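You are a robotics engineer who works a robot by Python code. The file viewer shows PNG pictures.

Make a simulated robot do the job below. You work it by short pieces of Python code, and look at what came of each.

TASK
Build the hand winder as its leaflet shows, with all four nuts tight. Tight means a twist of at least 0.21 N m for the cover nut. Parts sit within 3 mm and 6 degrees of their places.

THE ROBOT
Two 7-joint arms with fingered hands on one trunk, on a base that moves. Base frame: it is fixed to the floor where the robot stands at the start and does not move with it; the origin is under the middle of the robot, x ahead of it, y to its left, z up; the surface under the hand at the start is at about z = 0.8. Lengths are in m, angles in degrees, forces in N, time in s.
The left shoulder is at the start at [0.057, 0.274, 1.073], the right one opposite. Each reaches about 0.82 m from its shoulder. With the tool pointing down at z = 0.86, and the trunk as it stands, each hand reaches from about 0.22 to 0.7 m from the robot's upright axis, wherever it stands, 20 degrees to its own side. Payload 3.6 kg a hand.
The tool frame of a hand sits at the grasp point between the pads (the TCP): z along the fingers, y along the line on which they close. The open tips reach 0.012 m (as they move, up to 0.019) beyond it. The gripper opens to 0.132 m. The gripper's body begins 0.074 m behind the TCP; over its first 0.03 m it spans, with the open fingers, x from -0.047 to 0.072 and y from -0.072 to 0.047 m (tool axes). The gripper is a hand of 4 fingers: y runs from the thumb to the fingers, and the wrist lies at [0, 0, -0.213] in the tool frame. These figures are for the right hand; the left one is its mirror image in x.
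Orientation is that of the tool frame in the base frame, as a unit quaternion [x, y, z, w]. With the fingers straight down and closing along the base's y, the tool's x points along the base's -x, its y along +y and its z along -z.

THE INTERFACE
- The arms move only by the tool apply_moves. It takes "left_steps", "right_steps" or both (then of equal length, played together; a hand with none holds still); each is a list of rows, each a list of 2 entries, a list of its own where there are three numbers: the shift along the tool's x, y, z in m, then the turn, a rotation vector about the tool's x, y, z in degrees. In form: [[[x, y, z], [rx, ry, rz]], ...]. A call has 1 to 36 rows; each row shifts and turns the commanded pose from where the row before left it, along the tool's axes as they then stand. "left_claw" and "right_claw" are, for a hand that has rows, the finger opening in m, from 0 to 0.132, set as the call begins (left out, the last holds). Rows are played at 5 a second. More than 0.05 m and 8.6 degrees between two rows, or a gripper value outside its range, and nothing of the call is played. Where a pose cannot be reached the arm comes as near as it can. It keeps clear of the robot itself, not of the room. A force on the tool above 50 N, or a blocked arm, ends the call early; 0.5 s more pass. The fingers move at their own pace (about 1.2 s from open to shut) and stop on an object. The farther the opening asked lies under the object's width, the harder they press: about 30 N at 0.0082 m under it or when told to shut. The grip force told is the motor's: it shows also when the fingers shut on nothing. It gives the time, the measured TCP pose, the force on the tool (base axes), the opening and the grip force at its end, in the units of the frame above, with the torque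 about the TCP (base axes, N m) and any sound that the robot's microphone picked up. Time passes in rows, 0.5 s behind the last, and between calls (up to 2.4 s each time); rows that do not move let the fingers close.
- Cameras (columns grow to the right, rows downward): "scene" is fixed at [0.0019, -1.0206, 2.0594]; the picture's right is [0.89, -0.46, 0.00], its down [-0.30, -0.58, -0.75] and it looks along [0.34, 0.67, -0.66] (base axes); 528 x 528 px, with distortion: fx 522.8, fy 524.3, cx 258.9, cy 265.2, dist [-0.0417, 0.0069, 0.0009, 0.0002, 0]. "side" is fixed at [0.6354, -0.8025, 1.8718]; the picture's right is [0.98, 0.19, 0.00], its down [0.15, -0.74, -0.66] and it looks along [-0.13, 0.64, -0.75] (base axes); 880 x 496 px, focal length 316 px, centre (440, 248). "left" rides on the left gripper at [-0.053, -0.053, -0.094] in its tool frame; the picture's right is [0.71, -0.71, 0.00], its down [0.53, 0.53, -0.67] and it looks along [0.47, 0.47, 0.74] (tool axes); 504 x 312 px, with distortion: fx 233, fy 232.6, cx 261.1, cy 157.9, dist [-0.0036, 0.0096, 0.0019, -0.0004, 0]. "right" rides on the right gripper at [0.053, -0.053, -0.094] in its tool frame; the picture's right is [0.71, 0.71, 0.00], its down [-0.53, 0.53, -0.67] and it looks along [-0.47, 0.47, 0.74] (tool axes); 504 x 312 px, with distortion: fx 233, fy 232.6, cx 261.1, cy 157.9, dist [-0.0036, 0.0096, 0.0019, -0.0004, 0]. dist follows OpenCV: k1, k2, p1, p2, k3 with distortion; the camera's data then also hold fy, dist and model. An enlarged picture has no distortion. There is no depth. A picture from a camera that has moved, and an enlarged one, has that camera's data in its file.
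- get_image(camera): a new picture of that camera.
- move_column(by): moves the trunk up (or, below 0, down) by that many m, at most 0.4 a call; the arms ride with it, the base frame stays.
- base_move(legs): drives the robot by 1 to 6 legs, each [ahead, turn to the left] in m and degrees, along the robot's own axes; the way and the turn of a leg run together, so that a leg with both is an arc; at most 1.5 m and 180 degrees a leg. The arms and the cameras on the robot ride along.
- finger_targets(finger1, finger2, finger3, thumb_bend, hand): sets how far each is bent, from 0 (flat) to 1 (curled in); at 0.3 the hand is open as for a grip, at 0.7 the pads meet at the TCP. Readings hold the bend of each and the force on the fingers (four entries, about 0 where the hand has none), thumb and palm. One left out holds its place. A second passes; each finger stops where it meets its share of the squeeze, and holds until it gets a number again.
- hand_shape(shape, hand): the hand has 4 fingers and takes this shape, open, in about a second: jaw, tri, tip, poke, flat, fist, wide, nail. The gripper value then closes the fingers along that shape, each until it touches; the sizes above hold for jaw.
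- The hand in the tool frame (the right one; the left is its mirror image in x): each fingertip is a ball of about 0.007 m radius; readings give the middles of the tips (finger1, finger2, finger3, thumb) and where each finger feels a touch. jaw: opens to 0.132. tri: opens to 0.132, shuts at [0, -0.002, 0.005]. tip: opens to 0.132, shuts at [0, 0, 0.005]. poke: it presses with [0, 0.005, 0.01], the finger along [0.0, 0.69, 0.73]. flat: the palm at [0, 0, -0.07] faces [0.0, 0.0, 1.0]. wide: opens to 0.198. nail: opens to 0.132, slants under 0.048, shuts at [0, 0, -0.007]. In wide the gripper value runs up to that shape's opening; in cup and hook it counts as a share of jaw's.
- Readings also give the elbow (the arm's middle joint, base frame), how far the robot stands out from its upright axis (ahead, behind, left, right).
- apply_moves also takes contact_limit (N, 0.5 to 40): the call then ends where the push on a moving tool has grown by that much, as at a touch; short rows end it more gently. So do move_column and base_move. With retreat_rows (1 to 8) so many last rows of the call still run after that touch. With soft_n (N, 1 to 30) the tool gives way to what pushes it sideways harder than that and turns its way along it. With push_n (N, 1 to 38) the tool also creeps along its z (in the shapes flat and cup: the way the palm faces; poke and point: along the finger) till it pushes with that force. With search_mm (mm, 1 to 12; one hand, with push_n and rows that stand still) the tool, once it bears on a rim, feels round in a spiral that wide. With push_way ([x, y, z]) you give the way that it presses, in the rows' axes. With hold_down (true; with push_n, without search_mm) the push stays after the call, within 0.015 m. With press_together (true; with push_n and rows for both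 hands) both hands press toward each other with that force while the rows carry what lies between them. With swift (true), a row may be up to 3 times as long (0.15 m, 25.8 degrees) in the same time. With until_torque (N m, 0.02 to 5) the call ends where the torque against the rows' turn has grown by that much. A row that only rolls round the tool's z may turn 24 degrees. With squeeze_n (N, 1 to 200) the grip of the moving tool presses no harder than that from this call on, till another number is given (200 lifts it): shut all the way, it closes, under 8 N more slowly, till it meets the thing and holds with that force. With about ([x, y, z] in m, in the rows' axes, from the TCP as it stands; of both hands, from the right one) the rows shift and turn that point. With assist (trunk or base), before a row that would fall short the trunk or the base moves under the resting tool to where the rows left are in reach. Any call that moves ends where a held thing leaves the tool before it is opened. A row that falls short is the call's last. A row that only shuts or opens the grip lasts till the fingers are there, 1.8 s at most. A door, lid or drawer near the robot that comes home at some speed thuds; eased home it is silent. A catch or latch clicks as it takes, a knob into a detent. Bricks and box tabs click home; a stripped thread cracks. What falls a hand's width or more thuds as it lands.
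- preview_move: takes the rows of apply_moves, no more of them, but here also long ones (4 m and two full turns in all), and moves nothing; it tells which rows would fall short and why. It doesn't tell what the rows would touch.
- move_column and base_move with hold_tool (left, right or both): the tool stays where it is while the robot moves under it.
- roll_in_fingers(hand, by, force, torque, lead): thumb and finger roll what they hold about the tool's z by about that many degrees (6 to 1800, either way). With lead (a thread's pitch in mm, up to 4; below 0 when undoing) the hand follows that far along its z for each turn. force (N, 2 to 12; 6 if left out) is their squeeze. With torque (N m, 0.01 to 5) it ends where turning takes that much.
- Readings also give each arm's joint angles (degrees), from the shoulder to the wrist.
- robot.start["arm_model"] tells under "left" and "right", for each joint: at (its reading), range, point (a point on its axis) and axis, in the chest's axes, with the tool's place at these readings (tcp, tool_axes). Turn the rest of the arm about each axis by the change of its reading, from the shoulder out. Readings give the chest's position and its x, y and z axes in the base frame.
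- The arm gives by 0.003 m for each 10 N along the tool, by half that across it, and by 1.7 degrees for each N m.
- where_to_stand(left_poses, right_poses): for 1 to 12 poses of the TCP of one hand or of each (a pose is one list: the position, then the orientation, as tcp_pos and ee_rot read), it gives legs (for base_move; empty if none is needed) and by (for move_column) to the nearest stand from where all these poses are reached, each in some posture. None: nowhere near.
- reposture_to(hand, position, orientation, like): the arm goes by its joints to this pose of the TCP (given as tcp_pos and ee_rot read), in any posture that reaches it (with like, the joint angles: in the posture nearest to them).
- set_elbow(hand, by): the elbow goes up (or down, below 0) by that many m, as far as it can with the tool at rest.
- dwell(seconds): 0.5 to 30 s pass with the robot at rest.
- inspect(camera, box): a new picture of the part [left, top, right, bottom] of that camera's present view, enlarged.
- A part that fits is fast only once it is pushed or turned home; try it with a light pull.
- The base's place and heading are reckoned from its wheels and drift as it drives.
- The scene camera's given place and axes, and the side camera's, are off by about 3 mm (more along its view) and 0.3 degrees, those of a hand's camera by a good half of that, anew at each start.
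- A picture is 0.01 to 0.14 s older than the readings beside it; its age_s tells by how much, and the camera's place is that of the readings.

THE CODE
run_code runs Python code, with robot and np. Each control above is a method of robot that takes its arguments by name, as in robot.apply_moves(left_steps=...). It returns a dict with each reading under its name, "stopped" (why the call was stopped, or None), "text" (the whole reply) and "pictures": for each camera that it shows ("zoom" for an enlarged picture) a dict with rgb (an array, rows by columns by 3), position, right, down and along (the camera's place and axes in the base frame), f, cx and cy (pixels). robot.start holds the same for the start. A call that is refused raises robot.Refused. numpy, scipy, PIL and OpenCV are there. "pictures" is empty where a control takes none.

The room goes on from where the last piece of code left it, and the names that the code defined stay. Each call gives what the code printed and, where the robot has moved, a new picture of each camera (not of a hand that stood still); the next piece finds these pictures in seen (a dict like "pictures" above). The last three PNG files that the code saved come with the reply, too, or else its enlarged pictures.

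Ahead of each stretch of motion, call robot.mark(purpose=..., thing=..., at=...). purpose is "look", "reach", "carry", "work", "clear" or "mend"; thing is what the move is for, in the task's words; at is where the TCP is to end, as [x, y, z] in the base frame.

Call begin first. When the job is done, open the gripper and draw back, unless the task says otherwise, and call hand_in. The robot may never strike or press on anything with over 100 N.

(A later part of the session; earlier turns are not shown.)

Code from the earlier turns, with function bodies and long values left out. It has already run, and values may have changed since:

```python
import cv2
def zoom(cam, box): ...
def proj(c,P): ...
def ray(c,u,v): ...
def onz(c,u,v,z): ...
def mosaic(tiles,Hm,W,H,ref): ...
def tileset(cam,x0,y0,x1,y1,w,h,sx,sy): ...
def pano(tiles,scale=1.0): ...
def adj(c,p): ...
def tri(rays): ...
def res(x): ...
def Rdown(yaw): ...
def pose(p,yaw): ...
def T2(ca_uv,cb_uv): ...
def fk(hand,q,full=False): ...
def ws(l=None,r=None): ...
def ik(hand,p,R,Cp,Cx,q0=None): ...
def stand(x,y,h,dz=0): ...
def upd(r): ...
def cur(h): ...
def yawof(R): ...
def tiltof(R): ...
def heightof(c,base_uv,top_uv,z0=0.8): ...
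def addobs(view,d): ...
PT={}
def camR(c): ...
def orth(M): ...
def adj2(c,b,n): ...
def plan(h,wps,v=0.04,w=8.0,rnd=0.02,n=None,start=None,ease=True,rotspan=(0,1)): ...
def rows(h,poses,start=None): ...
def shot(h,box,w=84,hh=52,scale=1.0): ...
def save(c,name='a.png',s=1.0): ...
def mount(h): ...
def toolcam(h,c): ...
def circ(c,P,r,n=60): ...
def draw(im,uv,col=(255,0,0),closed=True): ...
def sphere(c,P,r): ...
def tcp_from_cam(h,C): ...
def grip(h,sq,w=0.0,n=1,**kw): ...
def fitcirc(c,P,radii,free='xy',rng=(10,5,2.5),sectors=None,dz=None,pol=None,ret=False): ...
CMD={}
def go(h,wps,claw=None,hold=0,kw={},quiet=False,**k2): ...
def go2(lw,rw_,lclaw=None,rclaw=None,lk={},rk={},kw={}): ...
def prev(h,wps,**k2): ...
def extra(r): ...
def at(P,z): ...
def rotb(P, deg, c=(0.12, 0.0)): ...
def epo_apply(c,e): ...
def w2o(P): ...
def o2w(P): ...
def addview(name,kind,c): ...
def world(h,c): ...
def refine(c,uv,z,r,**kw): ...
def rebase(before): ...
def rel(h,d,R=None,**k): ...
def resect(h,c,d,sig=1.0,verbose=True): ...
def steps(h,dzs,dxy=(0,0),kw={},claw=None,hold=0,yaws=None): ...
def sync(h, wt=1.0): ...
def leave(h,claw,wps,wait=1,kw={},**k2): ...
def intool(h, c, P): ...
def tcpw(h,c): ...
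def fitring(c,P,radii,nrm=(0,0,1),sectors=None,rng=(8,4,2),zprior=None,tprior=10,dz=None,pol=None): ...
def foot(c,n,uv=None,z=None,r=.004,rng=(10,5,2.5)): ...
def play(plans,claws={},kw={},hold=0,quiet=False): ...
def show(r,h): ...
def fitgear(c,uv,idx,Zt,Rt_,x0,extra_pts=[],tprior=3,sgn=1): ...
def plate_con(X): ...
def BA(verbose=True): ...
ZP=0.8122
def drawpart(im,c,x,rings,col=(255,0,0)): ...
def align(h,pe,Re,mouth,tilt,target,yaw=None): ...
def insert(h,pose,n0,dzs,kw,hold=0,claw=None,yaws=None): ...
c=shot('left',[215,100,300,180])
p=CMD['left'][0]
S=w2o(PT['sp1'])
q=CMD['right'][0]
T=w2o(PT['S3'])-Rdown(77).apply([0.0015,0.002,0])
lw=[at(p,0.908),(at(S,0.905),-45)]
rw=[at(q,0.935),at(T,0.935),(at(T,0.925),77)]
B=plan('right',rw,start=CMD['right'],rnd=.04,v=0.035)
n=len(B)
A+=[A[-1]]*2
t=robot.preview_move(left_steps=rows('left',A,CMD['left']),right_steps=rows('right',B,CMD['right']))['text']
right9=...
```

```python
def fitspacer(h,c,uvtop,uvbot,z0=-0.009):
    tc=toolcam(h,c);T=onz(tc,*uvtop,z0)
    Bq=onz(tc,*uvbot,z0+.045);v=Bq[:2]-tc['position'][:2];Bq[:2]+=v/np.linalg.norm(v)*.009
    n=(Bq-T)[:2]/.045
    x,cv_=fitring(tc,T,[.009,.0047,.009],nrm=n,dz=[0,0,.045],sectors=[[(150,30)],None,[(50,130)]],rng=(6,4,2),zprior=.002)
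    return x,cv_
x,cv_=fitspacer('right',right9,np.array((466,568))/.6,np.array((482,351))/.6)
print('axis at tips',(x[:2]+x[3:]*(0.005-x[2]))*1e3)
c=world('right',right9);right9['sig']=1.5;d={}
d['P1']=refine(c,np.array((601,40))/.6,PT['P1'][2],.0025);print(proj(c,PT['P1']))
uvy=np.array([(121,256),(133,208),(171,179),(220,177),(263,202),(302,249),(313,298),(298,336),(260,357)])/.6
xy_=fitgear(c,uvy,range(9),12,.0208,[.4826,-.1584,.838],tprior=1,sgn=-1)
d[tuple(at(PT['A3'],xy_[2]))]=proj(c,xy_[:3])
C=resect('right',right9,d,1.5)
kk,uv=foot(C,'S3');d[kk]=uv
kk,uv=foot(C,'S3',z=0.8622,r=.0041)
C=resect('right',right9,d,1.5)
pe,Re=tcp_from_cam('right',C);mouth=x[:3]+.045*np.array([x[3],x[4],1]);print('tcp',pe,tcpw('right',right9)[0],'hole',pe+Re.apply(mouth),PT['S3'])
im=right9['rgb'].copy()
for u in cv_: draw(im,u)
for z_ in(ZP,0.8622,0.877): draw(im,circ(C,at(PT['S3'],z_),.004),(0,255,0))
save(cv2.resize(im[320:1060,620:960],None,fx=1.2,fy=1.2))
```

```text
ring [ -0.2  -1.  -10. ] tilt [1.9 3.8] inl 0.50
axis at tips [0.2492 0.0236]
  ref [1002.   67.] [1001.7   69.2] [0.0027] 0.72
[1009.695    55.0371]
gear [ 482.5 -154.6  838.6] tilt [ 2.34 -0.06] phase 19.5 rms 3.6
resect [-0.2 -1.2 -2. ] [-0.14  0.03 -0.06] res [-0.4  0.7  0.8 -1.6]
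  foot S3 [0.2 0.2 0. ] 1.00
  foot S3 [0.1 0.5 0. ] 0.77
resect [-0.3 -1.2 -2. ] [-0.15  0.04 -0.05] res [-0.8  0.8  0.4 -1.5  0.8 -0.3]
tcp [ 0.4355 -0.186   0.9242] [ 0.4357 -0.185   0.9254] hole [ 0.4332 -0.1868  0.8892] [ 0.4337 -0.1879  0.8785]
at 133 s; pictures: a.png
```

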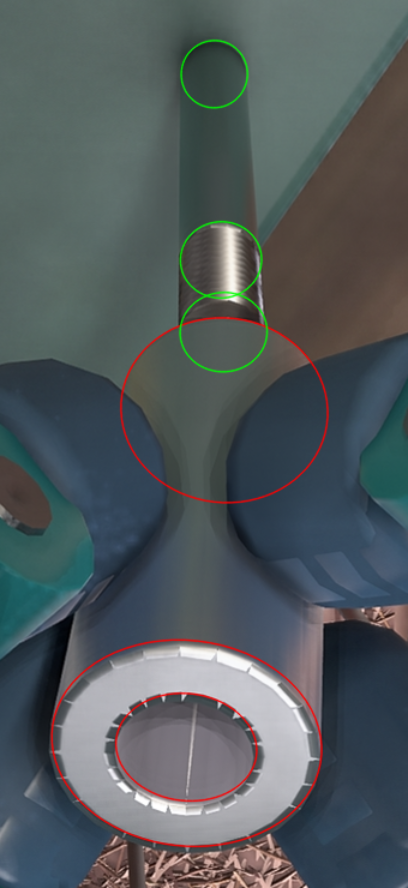

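```python
def put_spacer(h,C,x,n,off=(0,0),lim=5):
    pe,Re=tcp_from_cam(h,C);mouth=x[:3]+.045*np.array([x[3],x[4],1])
    ps=align(h,pe,Re,mouth,np.degrees(x[3:]),np.array(at(PT[n],0.8818))+[off[0],off[1],0])
    return insert(h,ps,3,[-.0018]*5+[-.004]+[-.005]*10+[-.003,-.0015],dict(contact_limit=lim))
r=put_spacer('right',C,x,'S3',(0.0002,0.0001))
c=shot('right',[200,80,330,220]);save(c,s=.5)
```

```text
right t 137.6  p [ 0.4351 -0.1891  0.8502] yaw 77.0 tilt [3.95 1.1 ] F [-2.3, 0.8, 0.1] M [0.01, 0.0, -0.03] w 0.0119 gf 8.3
   tips [[14.1, 0.2, 5.4], [-0.1, 13.8, 4.5], [-12.3, 0.1, 5.4], [0.1, -11.5, 5.0]] ff [5.1, 6.1, 5.3, 0.0, 5.9, 0.0] q [127.3, 53.2, -121.7, 135.4, -83.4, 45.9, 102.1]
   meas-cmd mm [ 0.9 -0.2 -0. ]
  >> right_touch: [[0.0093, 0.0012, 0.005], [-0.0017, 0.0098, 0.0048], [-0.0082, -0.0008, 0.0053], [0.0011, -0.0069, 0.0052]]
at 138 s; pictures: scene, right, side, a.png
```

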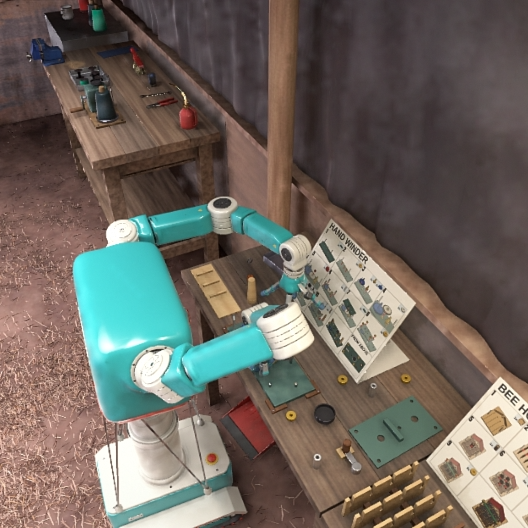

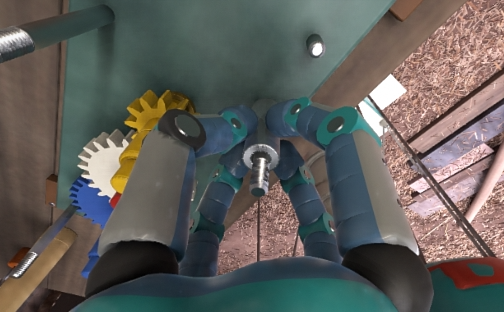

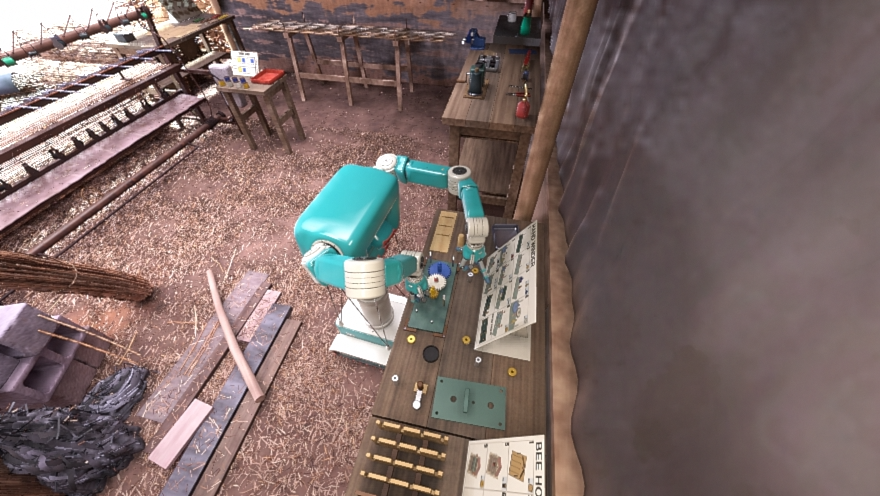

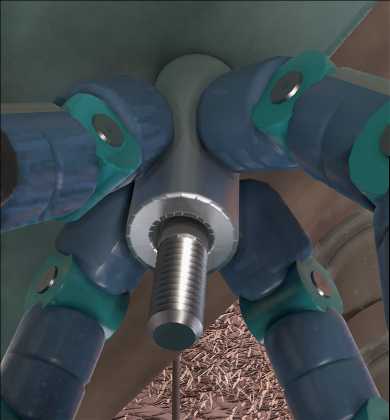

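```python
S=w2o(PT['sp1']);T=w2o(PT['sp3'])
robot.mark(purpose='reach',thing='two more spacers',at=at(S,0.837))
r=upd(robot.hand_shape(shape='jaw',hand='left'))
sync('left',1);sync('right',0.6)
q=CMD['right'][0]
B=[CMD['right']]+plan('right',[at(q,0.912),at(T,0.912),(at(T,0.853),45)],start=CMD['right'],rnd=.03,rotspan=(0.15,0.8));n=len(B)
A=[CMD['left']]*4+plan('left',[(at(S,0.853),-45)],start=CMD['left'],n=n-4)
t=robot.preview_move(left_steps=rows('left',A,CMD['left']),right_steps=rows('right',B,CMD['right']))['text'];print(t.split('\n')[0],n)
def find_spacer(h,c,P):
    pw,Rw=tcpw(h,c);tc=toolcam(h,c);Q=Rw.inv().apply(np.array(P)-pw)
    best=None
    for dx in(-.002,0,.002):
        for dy in(-.002,0,.002):
            Q1,_,q=fitcirc(tc,Q+[dx,dy,0],[.009,.009,.0047],'xyz',rng=(10,5,2.5),dz=[0,.045,0],sectors=[[(160,20)],[(30,150)],None],ret=True)
            if best is None or q>best[1]: best=(Q1,q)
    print(h,'spacer top in tool',(best[0]*1e3).round(1),'pred',(Q*1e3).round(1),'q %.2f'%best[1])
    im=c['rgb'].copy();draw(im,circ(tc,best[0],.009));draw(im,circ(tc,best[0]+[0,0,.045],.009));c['ov']=im
    return best[0],Rw
if t.startswith('every'):
    r=play({'left':A,'right':B},{'left':0.034,'right':0.034})
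    cl=shot('left',[215,50,305,170]);cr=shot('right',[215,50,305,170])
    Ql,Rl=find_spacer('left',cl,PT['sp1']);Qr,Rr_=find_spacer('right',cr,PT['sp3'])
    save(np.hstack([cl['ov'][:700,:530],cr['ov'][:700,:530]]),s=.7)
```

```text
every row is in reach 14
left t 144.3  p [ 0.6077 -0.0467  0.8523] yaw -45.2 tilt [-0.32  0.13] F [-0.8, -0.3, 0.3] M [-0.01, 0.01, 0.02] w 0.0344 gf 0.0
   tips [[-24.0, -0.9, 3.9], [0.4, 24.6, 4.6], [24.5, 0.2, 5.1], [0.1, -23.4, 5.1]] ff [0.0, 0.0, 0.1, 0.1, 0.0, 0.0] q [92.8, 19.9, -72.1, 72.8, -90.9, 90.6, -59.0]
   meas-cmd mm [-3.7 -0.1 -0.7]
right t 144.3  p [ 0.6839 -0.3849  0.8534] yaw 45.3 tilt [-0.04  0.11] F [-0.3, -0.7, 0.2] M [0.03, -0.01, -0.02] w 0.0333 gf 0.1
   tips [[24.2, 0.3, 5.0], [-0.2, 23.5, 5.1], [-24.1, 0.0, 4.4], [0.2, -24.4, 6.4]] ff [0.0, 0.1, 0.0, 0.0, 0.0, 0.0] q [106.1, 51.4, -119.9, 62.8, -53.2, 68.1, 58.6]
   meas-cmd mm [0.7 0.3 0.4]
left spacer top in tool [-2.1  0.8  8.8] pred [-2.4  2.   8.5] q 0.67
right spacer top in tool [1.2 1.6 8.3] pred [0.8 0.4 9.6] q 0.89
at 144 s; pictures: scene, right, left, side, a.png
```

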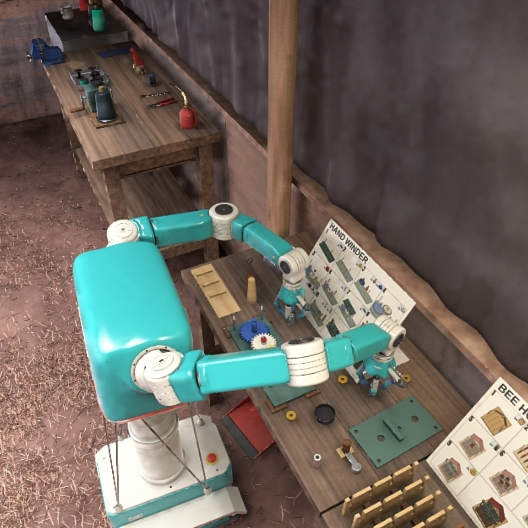

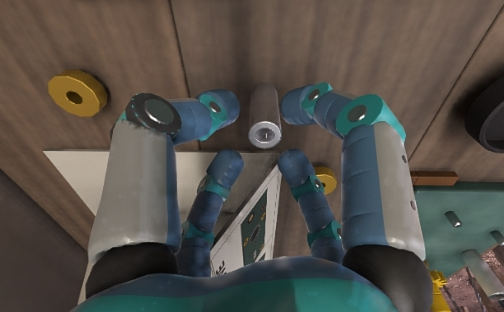

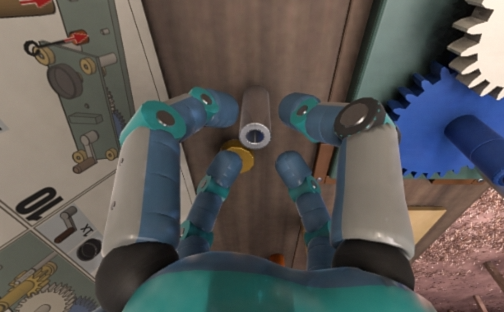

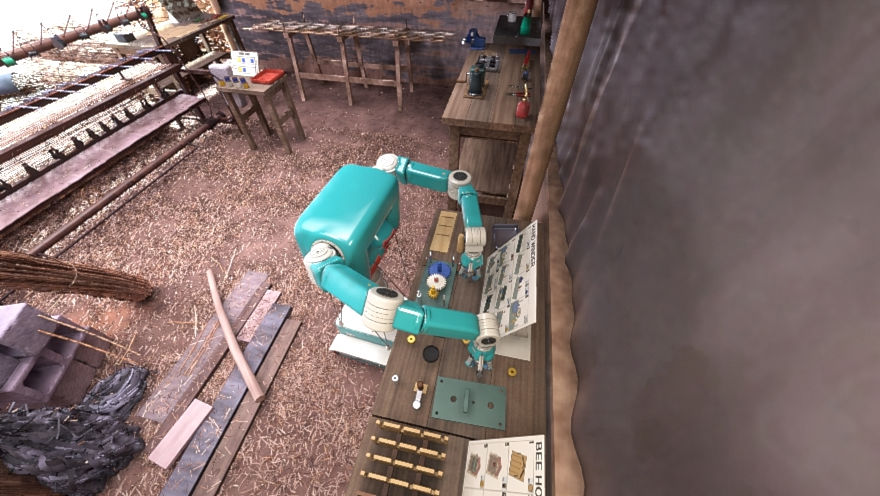

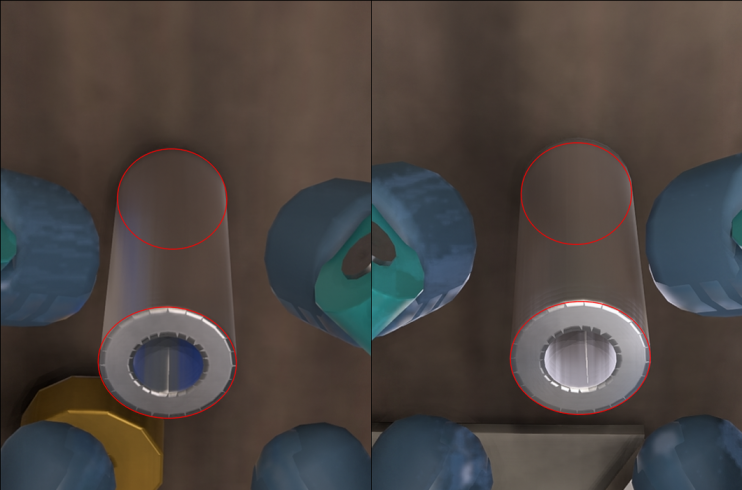

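```python
dl=Rl.apply(Ql-[-0.0003,0,-0.008]);dr=Rr_.apply(Qr-[0,-0.0003,-0.008])
A=plan('left',[(CMD['left'][0]+dl,None)],start=CMD['left'],n=3);B=plan('right',[(CMD['right'][0]+dr,None)],start=CMD['right'],n=3)
r=play({'left':A,'right':B},quiet=True)
r=play({'left':[CMD['left']]*2,'right':[CMD['right']]*2},{'left':0.0,'right':0.0},kw=dict(squeeze_n=8))
```

```text
meas-cmd mm [-1.9  0.4  1.1]
   meas-cmd mm [1.3 1.1 1.7]
left t 147.6  p [ 0.6113 -0.0466  0.8371] yaw -45.2 tilt [-0.32  0.13] F [1.7, 0.3, 0.3] M [0.04, 0.04, 0.02] w 0.0127 gf 5.8
   tips [[-12.2, 0.0, 5.0], [0.2, 12.5, 6.3], [13.2, 0.6, 4.7], [0.6, -12.7, 5.2]] ff [5.5, 6.2, 4.8, 0.0, 6.3, 0.1] q [91.5, 19.2, -73.1, 71.9, -91.9, 89.2, -59.5]
   meas-cmd mm [-1.8  0.7  0.9]
right t 147.6  p [ 0.6823 -0.3835  0.8384] yaw 45.3 tilt [-0.04  0.11] F [-0.5, 0.8, -1.0] M [0.01, 0.02, 0.01] w 0.0099 gf 8.1
   tips [[14.9, -0.2, 6.4], [-0.3, 13.5, 5.5], [-11.0, -0.1, 5.1], [-0.6, -9.4, 5.3]] ff [8.2, 8.8, 5.3, 0.1, 7.9, 0.1] q [104.8, 51.2, -120.1, 63.7, -53.8, 66.1, 59.2]
   meas-cmd mm [1.3 1.1 1.7]
  >> left_mean force: [0.17, -0.02, 0.17]
  >> left_touch: [[-0.0077, -0.0007, 0.0052], [-0.0001, 0.0079, 0.0057], [0.0092, -0.0005, 0.005], [0.0004, -0.0098, 0.0053]]
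  >> right_mean force: [-0.16, -0.22, 0.47]
  >> right_touch: [[0.0102, 0.0015, 0.0058], [0.0014, 0.0107, 0.006], [-0.0061, 0.0016, 0.0055], [0.0012, -0.0059, 0.0062]]
at 148 s; pictures: scene, right, left, side
```

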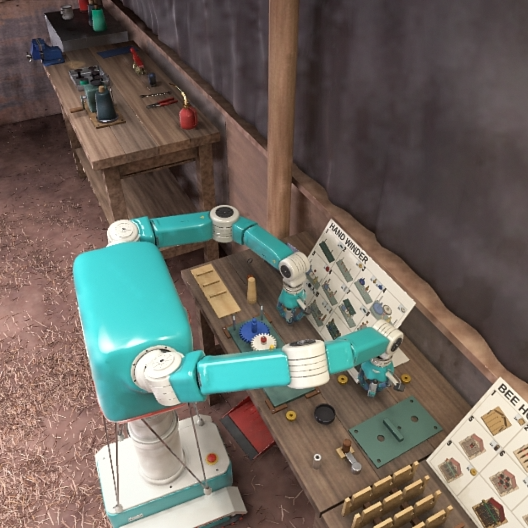

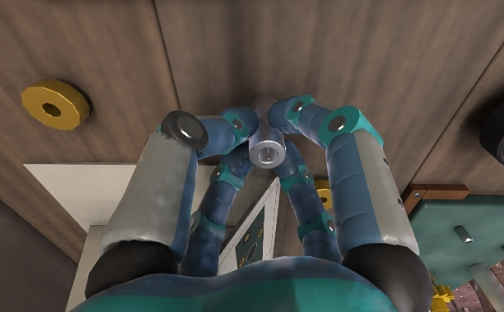

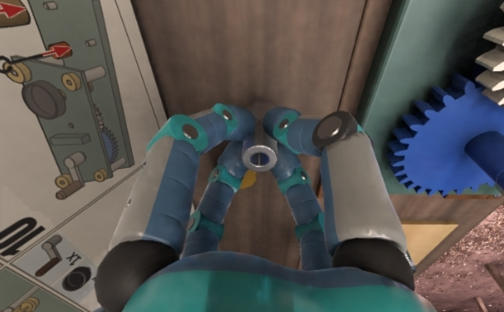

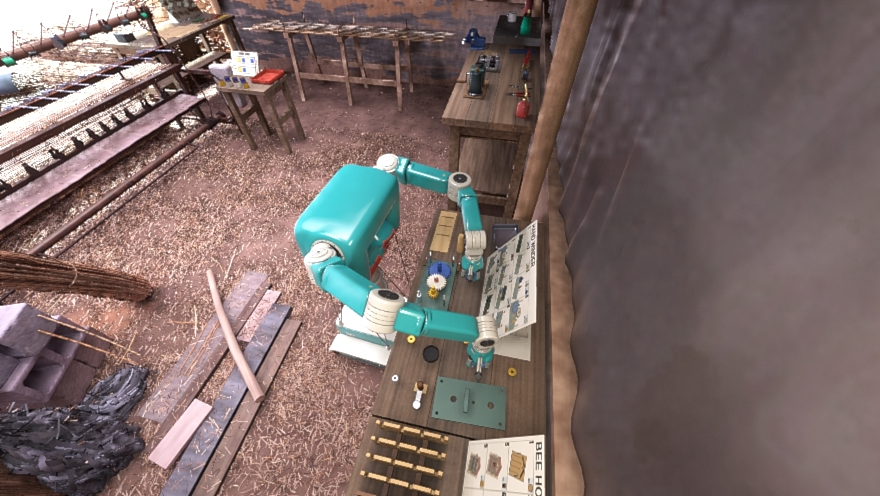

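```python
sync('left',0.5);sync('right',0.5)
p=CMD['left'][0];q=CMD['right'][0];S=w2o(PT['S1']);T=w2o(PT['S4'])-Rdown(102).apply([0.001,0.002,0])
lw=[at(p,0.937),at(S,0.937),(at(S,0.926),0)];rw=[at(q,0.937),at(T,0.937),(at(T,0.926),102)]
n=12
A=plan('left',lw,start=CMD['left'],rnd=.03,n=n,rotspan=(0.15,0.95));B=plan('right',rw,start=CMD['right'],rnd=.035,n=n,rotspan=(0.15,0.95))
t=robot.preview_move(left_steps=rows('left',A,CMD['left']),right_steps=rows('right',B,CMD['right']))['text'];print(t.split('\n')[0],n)
if t.startswith('every'):
    robot.mark(purpose='carry',thing='two spacers to their studs',at=at(S,0.85))
    r=play({'left':A,'right':B})
    cl=shot('left',[130,0,400,190]);cr=shot('right',[130,0,400,190]);save(cl,'a.png',.6);save(cr,'b.png',.6)
```

```text
every row is in reach 12
left t 150.5  p [0.4349 0.0065 0.9246] yaw 0.0 tilt [0.11 0.23] F [-0.2, 0.3, -0.8] M [-0.01, -0.01, 0.01] w 0.0123 gf 5.2
   tips [[-12.2, 0.0, 5.0], [-0.3, 11.6, 5.1], [13.2, 0.6, 4.7], [0.6, -12.7, 5.2]] ff [5.5, 5.9, 4.8, 0.1, 5.8, 0.0] q [98.3, 32.6, -65.9, 117.8, -79.2, 93.8, 21.5]
   meas-cmd mm [-0.8  1.7 -1.4]
right t 150.5  p [ 0.5313 -0.1875  0.9244] yaw 102.0 tilt [-0.48 -0.05] F [0.2, -0.2, 0.8] M [-0.01, 0.02, -0.01] w 0.01 gf 7.8
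   tips [[15.0, 0.3, 5.3], [-0.3, 13.5, 5.5], [-11.0, -0.1, 5.1], [-0.6, -9.4, 5.3]] ff [9.3, 9.5, 5.0, 0.0, 7.1, 0.1] q [124.3, 53.9, -109.9, 109.3, -60.6, 66.1, 48.8]
   meas-cmd mm [-0.6  0.3 -1.6]
  >> left_touch: [[-0.0071, 0.0007, 0.0056], [0.0001, 0.0083, 0.0055], [0.0101, -0.0002, 0.0059], [0.0, -0.0091, 0.0049]]
  >> right_touch: [[0.0115, 0.0015, 0.0051], [0.001, 0.0113, 0.0067], [-0.0054, 0.001, 0.0057], [-0.0003, -0.0066, 0.0045]]
at 150 s; pictures: scene, right, left, side, a.png, b.png
```

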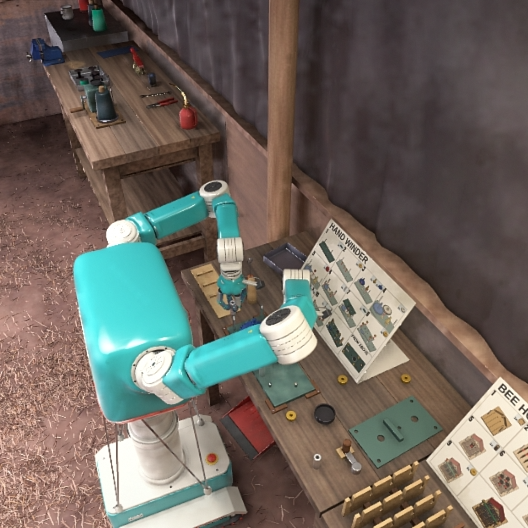

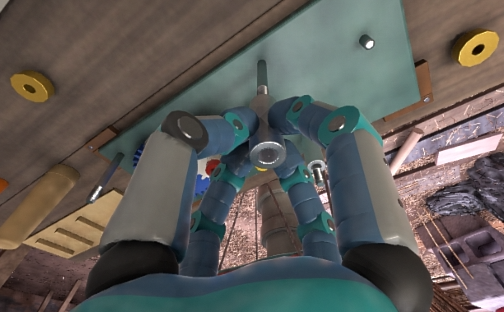

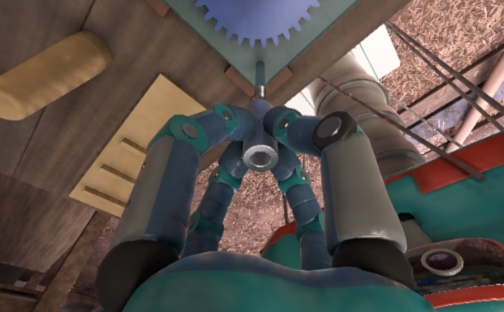

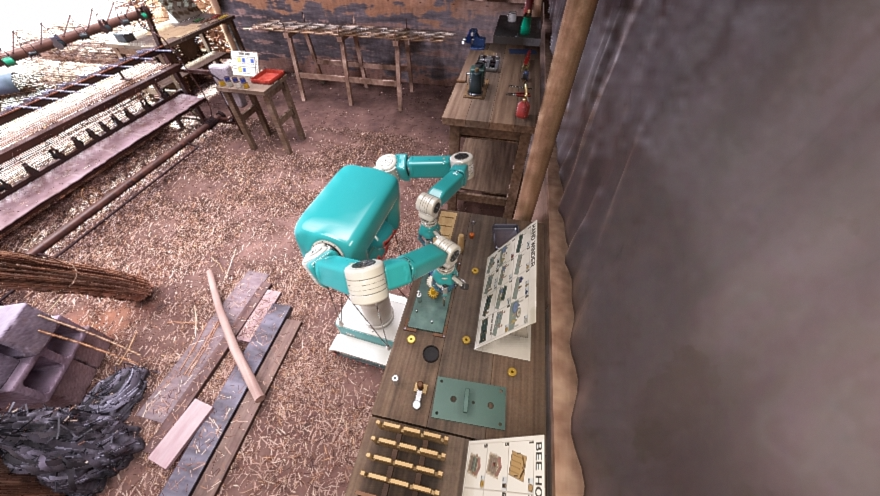

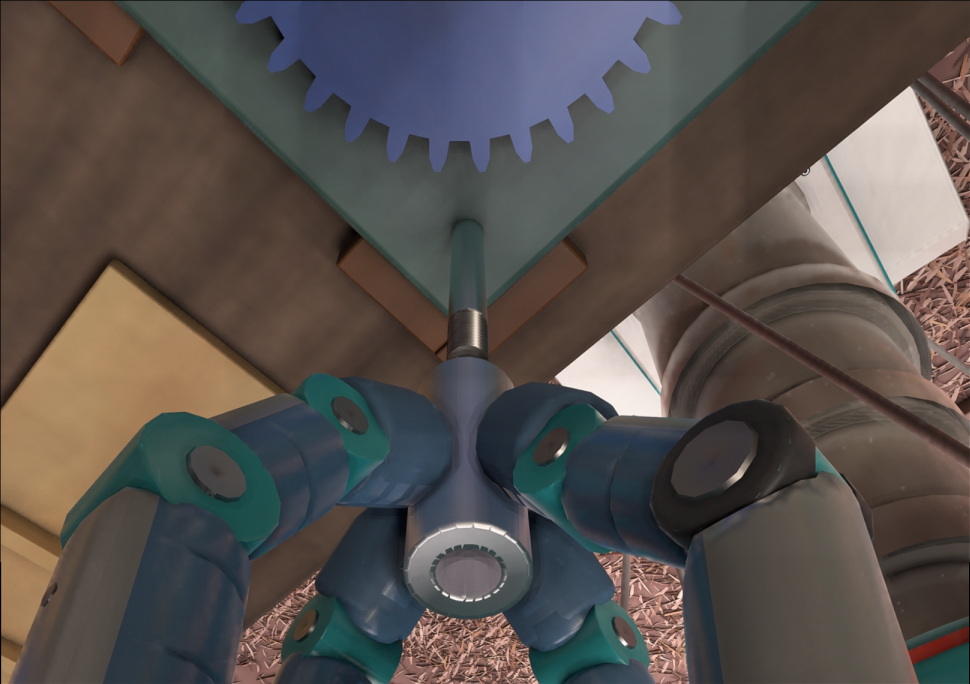

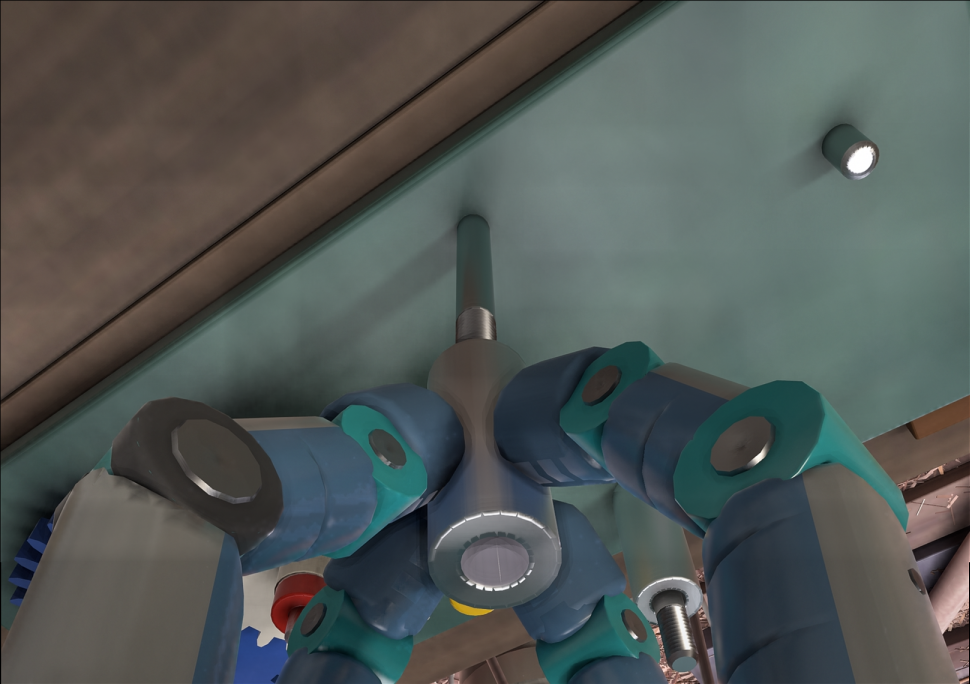

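```python
def reg_stud(h,c,n,uvfoot,uvthr,d0={}):
    cw=world(h,c);d=dict(d0)
    # clicked apexes of the foot arc and of the thread's start
    for z_,uv,r_ in((ZP,uvfoot,.004),(0.8625,uvthr,.0041)):
        P=np.array(at(PT[n],z_));Q=onz(cw,*uv,z_);v=Q[:2]-cw['position'][:2];Q[:2]+=v/np.linalg.norm(v)*r_
        kk,u=foot(cw,n,uv=proj(cw,Q),z=z_,r=r_,rng=(5,2.5));d[kk]=u
    return resect(h,c,d,1.5)
xl,cvl=fitspacer('left',cl,np.array((468,572))/.6,np.array((471,357))/.6,-0.008)
xr,cvr=fitspacer('right',cr,np.array((495,562))/.6,np.array((476,340))/.6,-0.007)
for x in(xl,xr): print('axis at tips',(x[:2]+x[3:]*(0.005-x[2]))*1e3)
c=world('left',cl)
uvb=np.array([(237,20),(270,70),(307,110),(348,140),(391,161),(438,171),(482,171),(527,162),(570,141),(611,111),(647,70),(680,20)])/.6
xb=fitgear(c,uvb,range(12),30,.0476,[.4838,-.0413,.826],tprior=.7,sgn=1)
Cl=reg_stud('left',cl,'S1',np.array((467,219))/.6,np.array((468,309))/.6)
c=world('right',cr);d={}
d['P2']=refine(c,np.array((860,160))/.6,PT['P2'][2],.0025);d['S3']=refine(c,np.array((684,665))/.6,PT['S3'][2],.003)
Cr=reg_stud('right',cr,'S4',np.array((473,215))/.6,np.array((476,307))/.6,d)
ims=[]
for h,c_,C_,x,cv_,n in(('left',cl,Cl,xl,cvl,'S1'),('right',cr,Cr,xr,cvr,'S4')):
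    pe,Re=tcp_from_cam(h,C_);mouth=x[:3]+.045*np.array([x[3],x[4],1]);print(h,'tcp',pe,tcpw(h,c_)[0],'hole',pe+Re.apply(mouth),PT[n])
    im=c_['rgb'].copy()
    for u in cv_: draw(im,u)
    for z_ in(ZP,0.8625,0.877): draw(im,circ(C_,at(PT[n],z_),.004),(0,255,0))
    ims.append(im[330:1050,640:960])
save(np.hstack(ims))
```

```text
ring [ 1.3 -0.1 -7.6] tilt [-0.7 -0.1] inl 0.74
ring [ 2.3  2.3 -8.7] tilt [-0.5 -2.7] inl 0.75
axis at tips [ 1.1294 -0.1425]
axis at tips [2.1459 1.6022]
gear [484.6 -40.  824.8] tilt [0.16 0.13] phase 69.2 rms 0.8
  foot S1 [ 0.9 -0.1  0. ] 0.66
  foot S1 [1.1 0.  0. ] 0.90
resect [-0.8 -0.1  0.3] [0.01 0.03 0.02] res [-0.4 -0.1  0.5  0.2]
  ref [1433.  267.] [1434.1  267. ] [0.0026] 0.81
  ref [1140. 1108.] [1140.1 1107.3] [0.003] 0.81
  foot S4 [-0.8  0.7  0. ] 1.00
  foot S4 [-1.2  0.7  0. ] 0.80
resect [ 0.3 -0.2 -1.1] [-0.09 -0.04 -0.04] res [ 1.   0.9 -0.  -1.6  0.1  0.6 -0.9 -0.6]
left tcp [0.4355 0.0064 0.9261] [0.4356 0.0066 0.9252] hole [0.4347 0.0063 0.8887] [0.4356 0.0051 0.8785]
right tcp [ 0.5306 -0.1877  0.923 ] [ 0.5307 -0.1873  0.9243] hole [ 0.5307 -0.1896  0.8867] [ 0.5301 -0.1889  0.8785]
at 150 s; pictures: a.png
```

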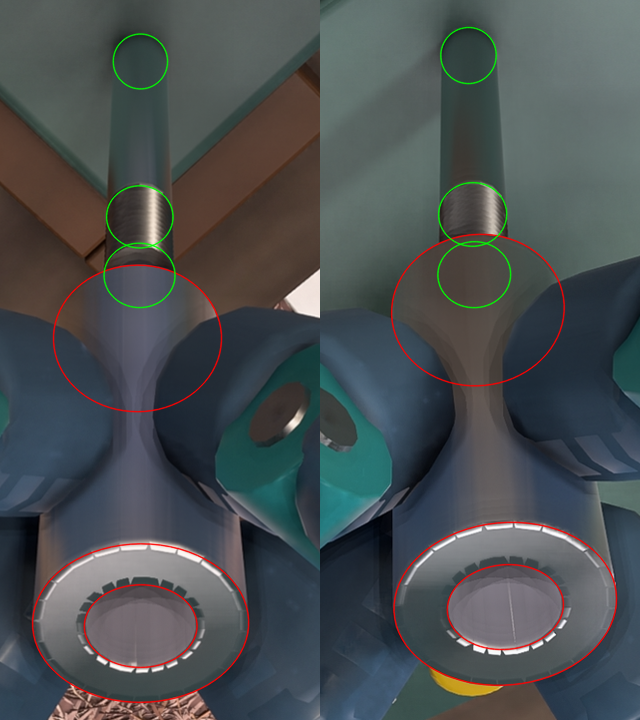

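```python
def spacer_plan(h,C,x,n,off=(0,0)):
    pe,Re=tcp_from_cam(h,C);mouth=x[:3]+.045*np.array([x[3],x[4],1])
    ps=align(h,pe,Re,mouth,np.degrees(x[3:]),np.array(at(PT[n],0.8815))+[off[0],off[1],0])
    pl=plan(h,[ps],start=CMD[h],n=3,ease=False);p,R=ps
    for dz in [-.0018]*5+[-.004]+[-.005]*10+[-.003,-.0015]:
        p=p+[0,0,dz];pl.append((p,R))
    return pl
r=play({'left':spacer_plan('left',Cl,xl,'S1'),'right':spacer_plan('right',Cr,xr,'S4')},kw=dict(contact_limit=5))
```

```text
left t 155.2  p [0.4372 0.0051 0.8518] yaw 0.1 tilt [-0.34  0.34] F [0.4, -0.4, -1.3] M [0.0, -0.04, -0.01] w 0.0127 gf 4.9
   tips [[-12.2, 0.0, 5.0], [-0.3, 11.6, 5.1], [13.2, 0.6, 4.7], [0.6, -12.7, 5.2]] ff [5.2, 6.0, 4.7, 0.0, 6.3, 0.1] q [91.2, 30.1, -73.5, 118.2, -89.3, 89.1, 21.4]
   meas-cmd mm [0.1 1.4 0.5]
right t 155.2  p [ 0.5323 -0.1868  0.8523] yaw 102.0 tilt [-2.17 -1.04] F [-2.4, 0.3, 1.3] M [0.01, 0.01, 0.02] w 0.0098 gf 8.3
   tips [[15.0, 0.3, 5.3], [0.1, 14.2, 6.0], [-11.0, -0.1, 5.1], [-0.6, -9.4, 5.3]] ff [8.9, 11.2, 3.8, 0.0, 6.9, 0.1] q [117.4, 48.3, -113.9, 108.2, -66.1, 59.3, 51.2]
   meas-cmd mm [-0.4 -0.3 -0.9]
  >> left_touch: [[-0.0072, 0.0006, 0.0052], [0.0002, 0.0081, 0.0048], [0.0095, -0.0004, 0.0055], [0.0, -0.0088, 0.0043]]
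  >> right_touch: [[0.0106, 0.001, 0.0054], [0.0019, 0.011, 0.0066], [-0.0066, 0.0015, 0.0046], [0.0011, -0.0064, 0.0066]]
at 155 s; pictures: scene, right, left, side
```

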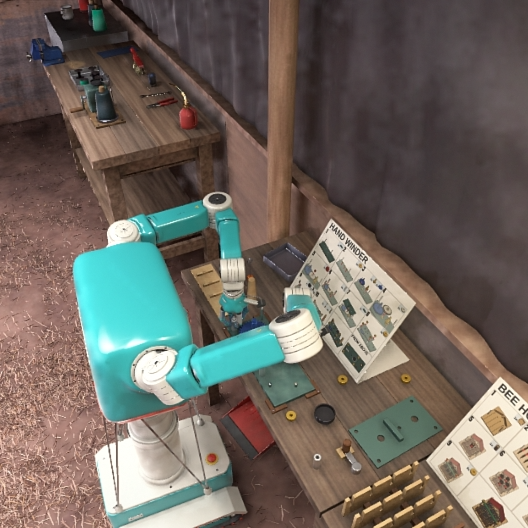

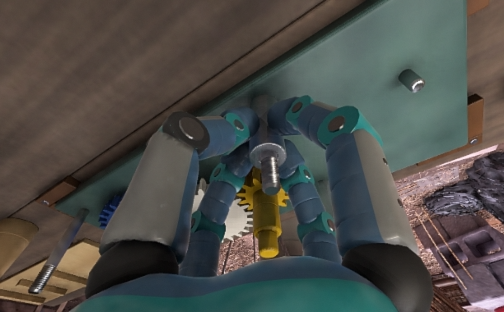

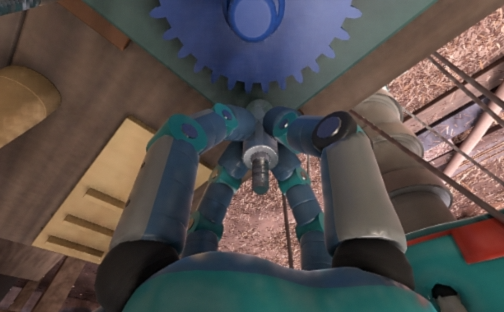

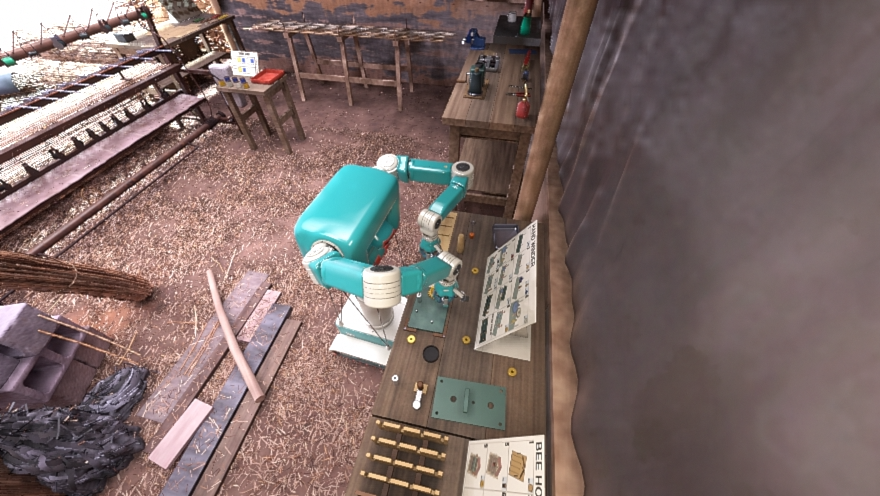

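```python
sync('left',0.5);sync('right',0.5)
p=CMD['left'][0];q=CMD['right'][0];T=w2o(PT['sp4'])
A=[CMD['left']]+plan('left',[at(p,0.93),([0.484,0.20,1.02],135)],start=CMD['left'],rnd=.03,n=18,ease=False,rotspan=(0.12,1))
B=[CMD['right']]+plan('right',[at(q,0.912),at(T,0.912),(at(T,0.853),90)],start=CMD['right'],rnd=.03,n=18,rotspan=(0.15,0.8))
print(max(np.linalg.norm(x[1]) for x in rows('left',A,CMD['left'])))
t=robot.preview_move(left_steps=rows('left',A,CMD['left']),right_steps=rows('right',B,CMD['right']))['text'];print(t.split('\n')[0])
if t.startswith('every'):
    robot.mark(purpose='reach',thing='last spacer',at=at(T,0.837))
    r=play({'left':A,'right':B},{'left':0.04,'right':0.034})
    cr=shot('right',[215,50,305,170])
    Qr,Rr_=find_spacer('right',cr,PT['sp4']);save(cr['ov'],s=.5)
```

```text
8.522753148166943
every row is in reach
left t 160.6  p [0.4824 0.1982 1.0208] yaw 135.1 tilt [-0.08  0.41] F [-0.7, 0.5, 0.2] M [0.02, 0.01, 0.0] w 0.0379 gf 0.0
   tips [[-27.3, 0.0, 4.6], [-0.2, 27.1, 6.5], [25.8, 0.2, 5.6], [0.2, -26.1, 5.4]] ff [0.1, 0.1, 0.0, 0.1, 0.0, 0.0] q [104.0, 74.5, -65.3, 124.2, -61.0, 97.1, 125.9]
   meas-cmd mm [-1.6 -1.8  0.8]
right t 160.6  p [ 0.4312 -0.4977  0.8522] yaw 90.2 tilt [ 0. -0.] F [-1.5, -0.1, 0.1] M [-0.03, -0.02, 0.04] w 0.032 gf 0.0
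   tips [[24.3, -0.6, 6.3], [-0.1, 23.7, 6.1], [-23.5, 0.0, 5.0], [0.3, -22.1, 6.2]] ff [0.1, 0.2, 0.1, 0.0, 0.1, 0.0] q [114.8, 105.4, -124.1, 118.7, -80.6, 69.3, 22.5]
   meas-cmd mm [ 0.9 -1.5 -0.8]
right spacer top in tool [-1.3  0.3  6.6] pred [-0.8  0.4  8.9] q 0.71
at 161 s; pictures: scene, right, left, side, a.png
```

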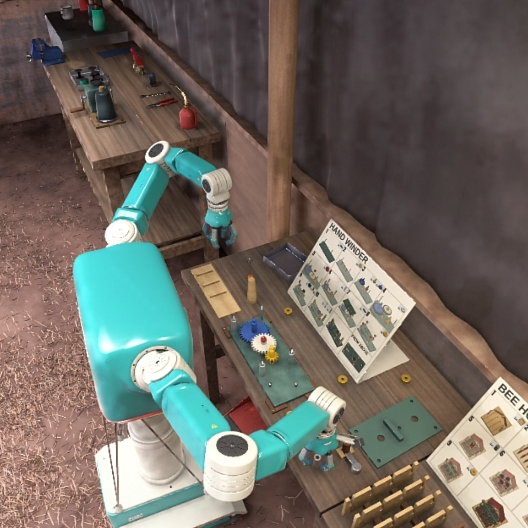

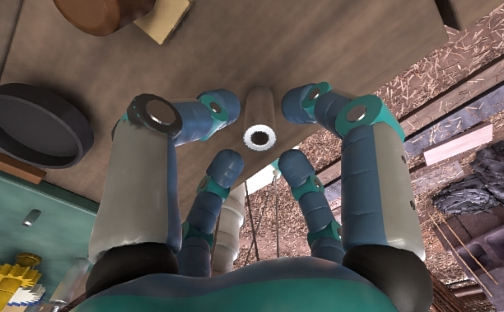

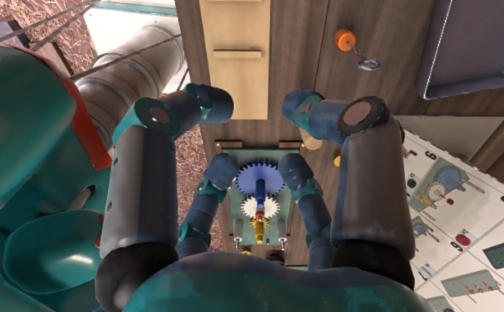

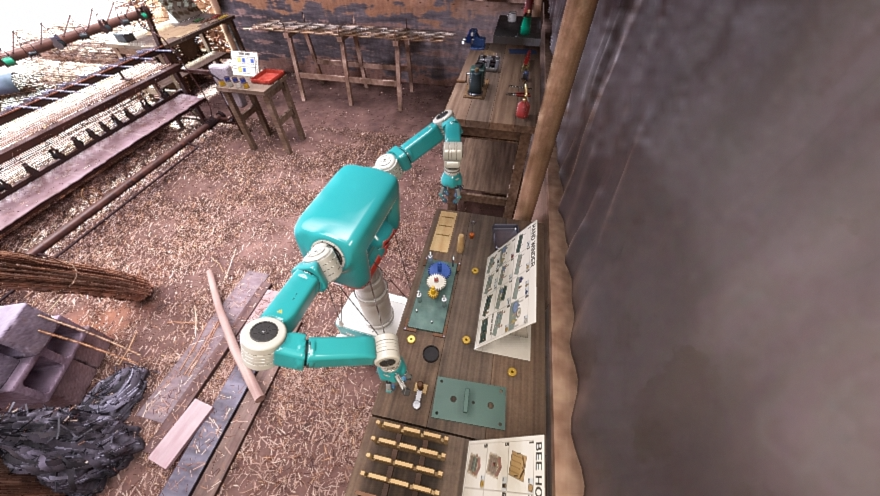

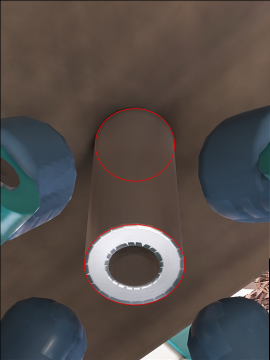

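```python
dr=Rr_.apply(Qr-[0.0006,0.0004,-0.009])
B=plan('right',[(CMD['right'][0]+dr,None)],start=CMD['right'],n=3)
r=play({'left':[CMD['left']]*3,'right':B},{'left':0.125},quiet=True)
r=grip('right',8,n=2)
sync('right',0.5)
q=CMD['right'][0];T=w2o(PT['S2'])-Rdown(90).apply([0.001,0.001,0])
wp=[at(q,0.937),at(T,0.937),(at(T,0.927),90)]
if prev('right',wp,rnd=.035):
    robot.mark(purpose='carry',thing='last spacer to the far left stud',at=at(T,0.85))
    r=go('right',wp,rnd=.035,v=0.045)
    cr=shot('right',[130,0,400,190]);save(cr,'b.png',.6)
```

```text
meas-cmd mm [-1.7 -1.8  0.8]
   meas-cmd mm [ 0.8 -0.4 -0.7]
right t 163.2  p [ 0.431  -0.4945  0.8364] yaw 90.0 tilt [-0.08  0.08] F [0.2, -0.1, 0.3] M [-0.01, -0.01, 0.01] w 0.0116 gf 6.3
   tips [[13.1, -0.3, 6.2], [0.2, 14.0, 5.1], [-12.3, 0.7, 5.0], [-0.2, -12.1, 4.6]] ff [5.5, 5.9, 4.6, 0.0, 5.7, 0.1] q [112.6, 104.0, -124.9, 118.8, -81.8, 66.1, 23.4]
  >> left_mean force: [-0.07, -0.12, 0.11]
  >> right_mean force: [0.09, -0.06, 0.38]
  >> right_touch: [[0.0091, 0.0003, 0.0047], [0.0003, 0.0098, 0.0053], [-0.0074, -0.0005, 0.0052], [-0.0001, -0.0076, 0.0047]]
every row is in reach
right t 166.9  p [0.5325 0.0033 0.926 ] yaw 90.0 tilt [ 0. -0.] F [0.4, -0.4, -0.5] M [-0.01, -0.01, 0.04] w 0.0104 gf 7.9
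   tips [[12.9, -0.5, 4.4], [0.1, 12.6, 5.7], [-12.3, 0.7, 5.0], [-0.7, -11.1, 4.8]] ff [7.3, 8.5, 6.2, 0.0, 8.3, 0.0] q [123.5, 23.4, -98.3, 86.9, -57.2, 70.6, 73.1]
   meas-cmd mm [-0.5 -1.6 -1. ]
  >> right_touch: [[0.0096, 0.0, 0.0049], [0.0004, 0.0092, 0.0058], [-0.0084, 0.0006, 0.0057], [0.0001, -0.0076, 0.0054]]
at 167 s; pictures: scene, right, left, side, b.png
```

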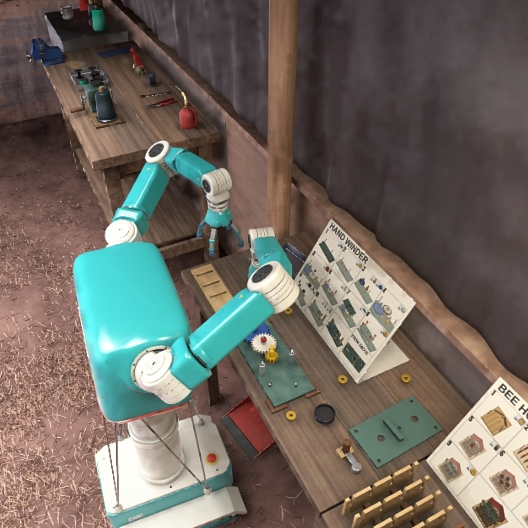

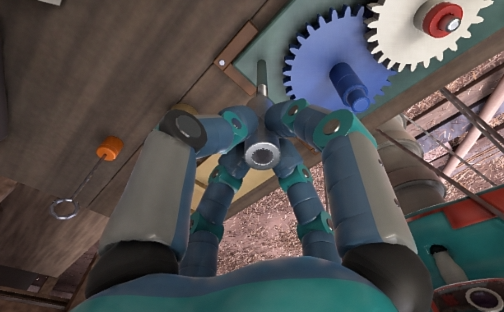

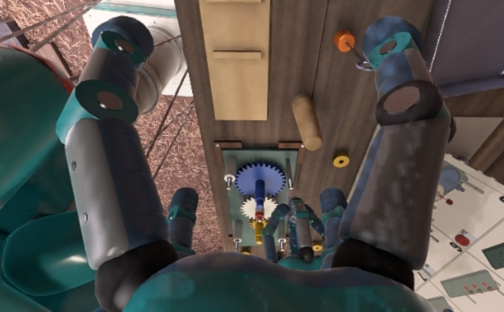

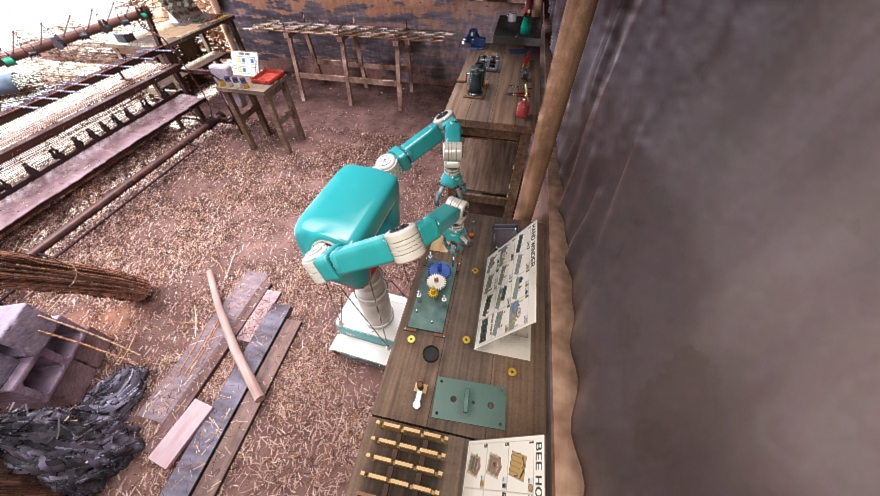

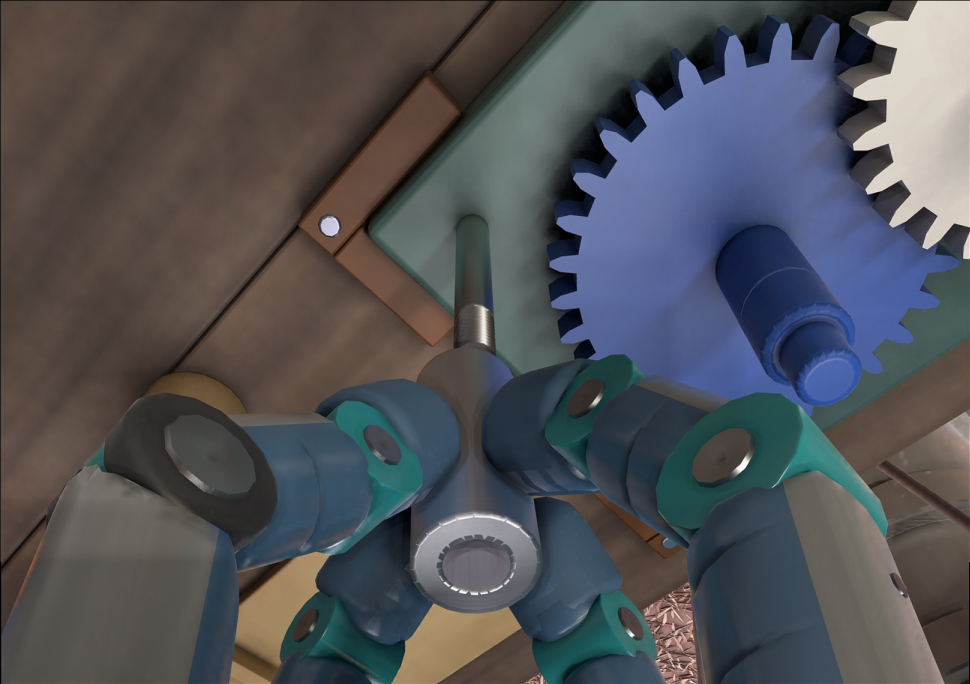

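```python
xr,cvr=fitspacer('right',cr,np.array((477,566))/.6,np.array((465,348))/.6,-0.008)
print('axis at tips',(xr[:2]+xr[3:]*(0.005-xr[2]))*1e3)
c=world('right',cr);d={}
d['j2']=refine(c,np.array((329,226))/.6,PT['j2'][2],.0025)
Cr=reg_stud('right',cr,'S2',np.array((472,215))/.6,np.array((475,306))/.6,d)
pe,Re=tcp_from_cam('right',Cr);mouth=xr[:3]+.045*np.array([xr[3],xr[4],1]);hole=pe+Re.apply(mouth);print('tcp',pe,tcpw('right',cr)[0],'hole',hole,PT['S2'])
if np.abs(xr[3:]).max()<.12 and np.linalg.norm(xr[:2]+xr[3:]*(0.005-xr[2])-[.0003,.0005])<.0013:
    r=play({'right':spacer_plan('right',Cr,xr,'S2')},kw=dict(contact_limit=5))
```

```text
ring [ 0.1  0.9 -8.8] tilt [-1.5 -1.6] inl 0.75
axis at tips [-0.2471  0.4865]
  ref [548. 377.] [549.6 377. ] [0.0023] 0.97
  foot S2 [-0.7  1.5  0. ] 0.97
  foot S2 [-0.9  1.5  0. ] 0.60
resect [ 0.4 -0.9 -1.1] [-0.06  0.01  0.06] res [ 0.9  1.3 -0.  -0.4 -0.5 -1. ]
tcp [0.5324 0.0048 0.9255] [0.5323 0.0047 0.9263] hole [0.5328 0.0058 0.8894] [0.532  0.0042 0.8785]
right t 171.6  p [0.5325 0.0036 0.8502] yaw 90.1 tilt [-1.7  -1.38] F [1.8, 0.2, 0.8] M [-0.02, -0.04, -0.01] w 0.0104 gf 8.2
   tips [[12.2, 0.7, 5.4], [0.1, 12.6, 5.7], [-12.3, 0.7, 5.0], [-0.7, -11.1, 4.8]] ff [7.9, 7.9, 6.5, 0.0, 8.9, 0.0] q [117.4, 18.6, -102.7, 86.2, -61.6, 65.4, 74.6]
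   meas-cmd mm [-0.7 -0.6 -1.5]
  >> right_touch: [[0.0077, 0.0007, 0.0051], [0.0007, 0.0086, 0.0065], [-0.0082, 0.0008, 0.005], [0.0004, -0.0081, 0.0062]]
at 172 s; pictures: scene, right, side
```

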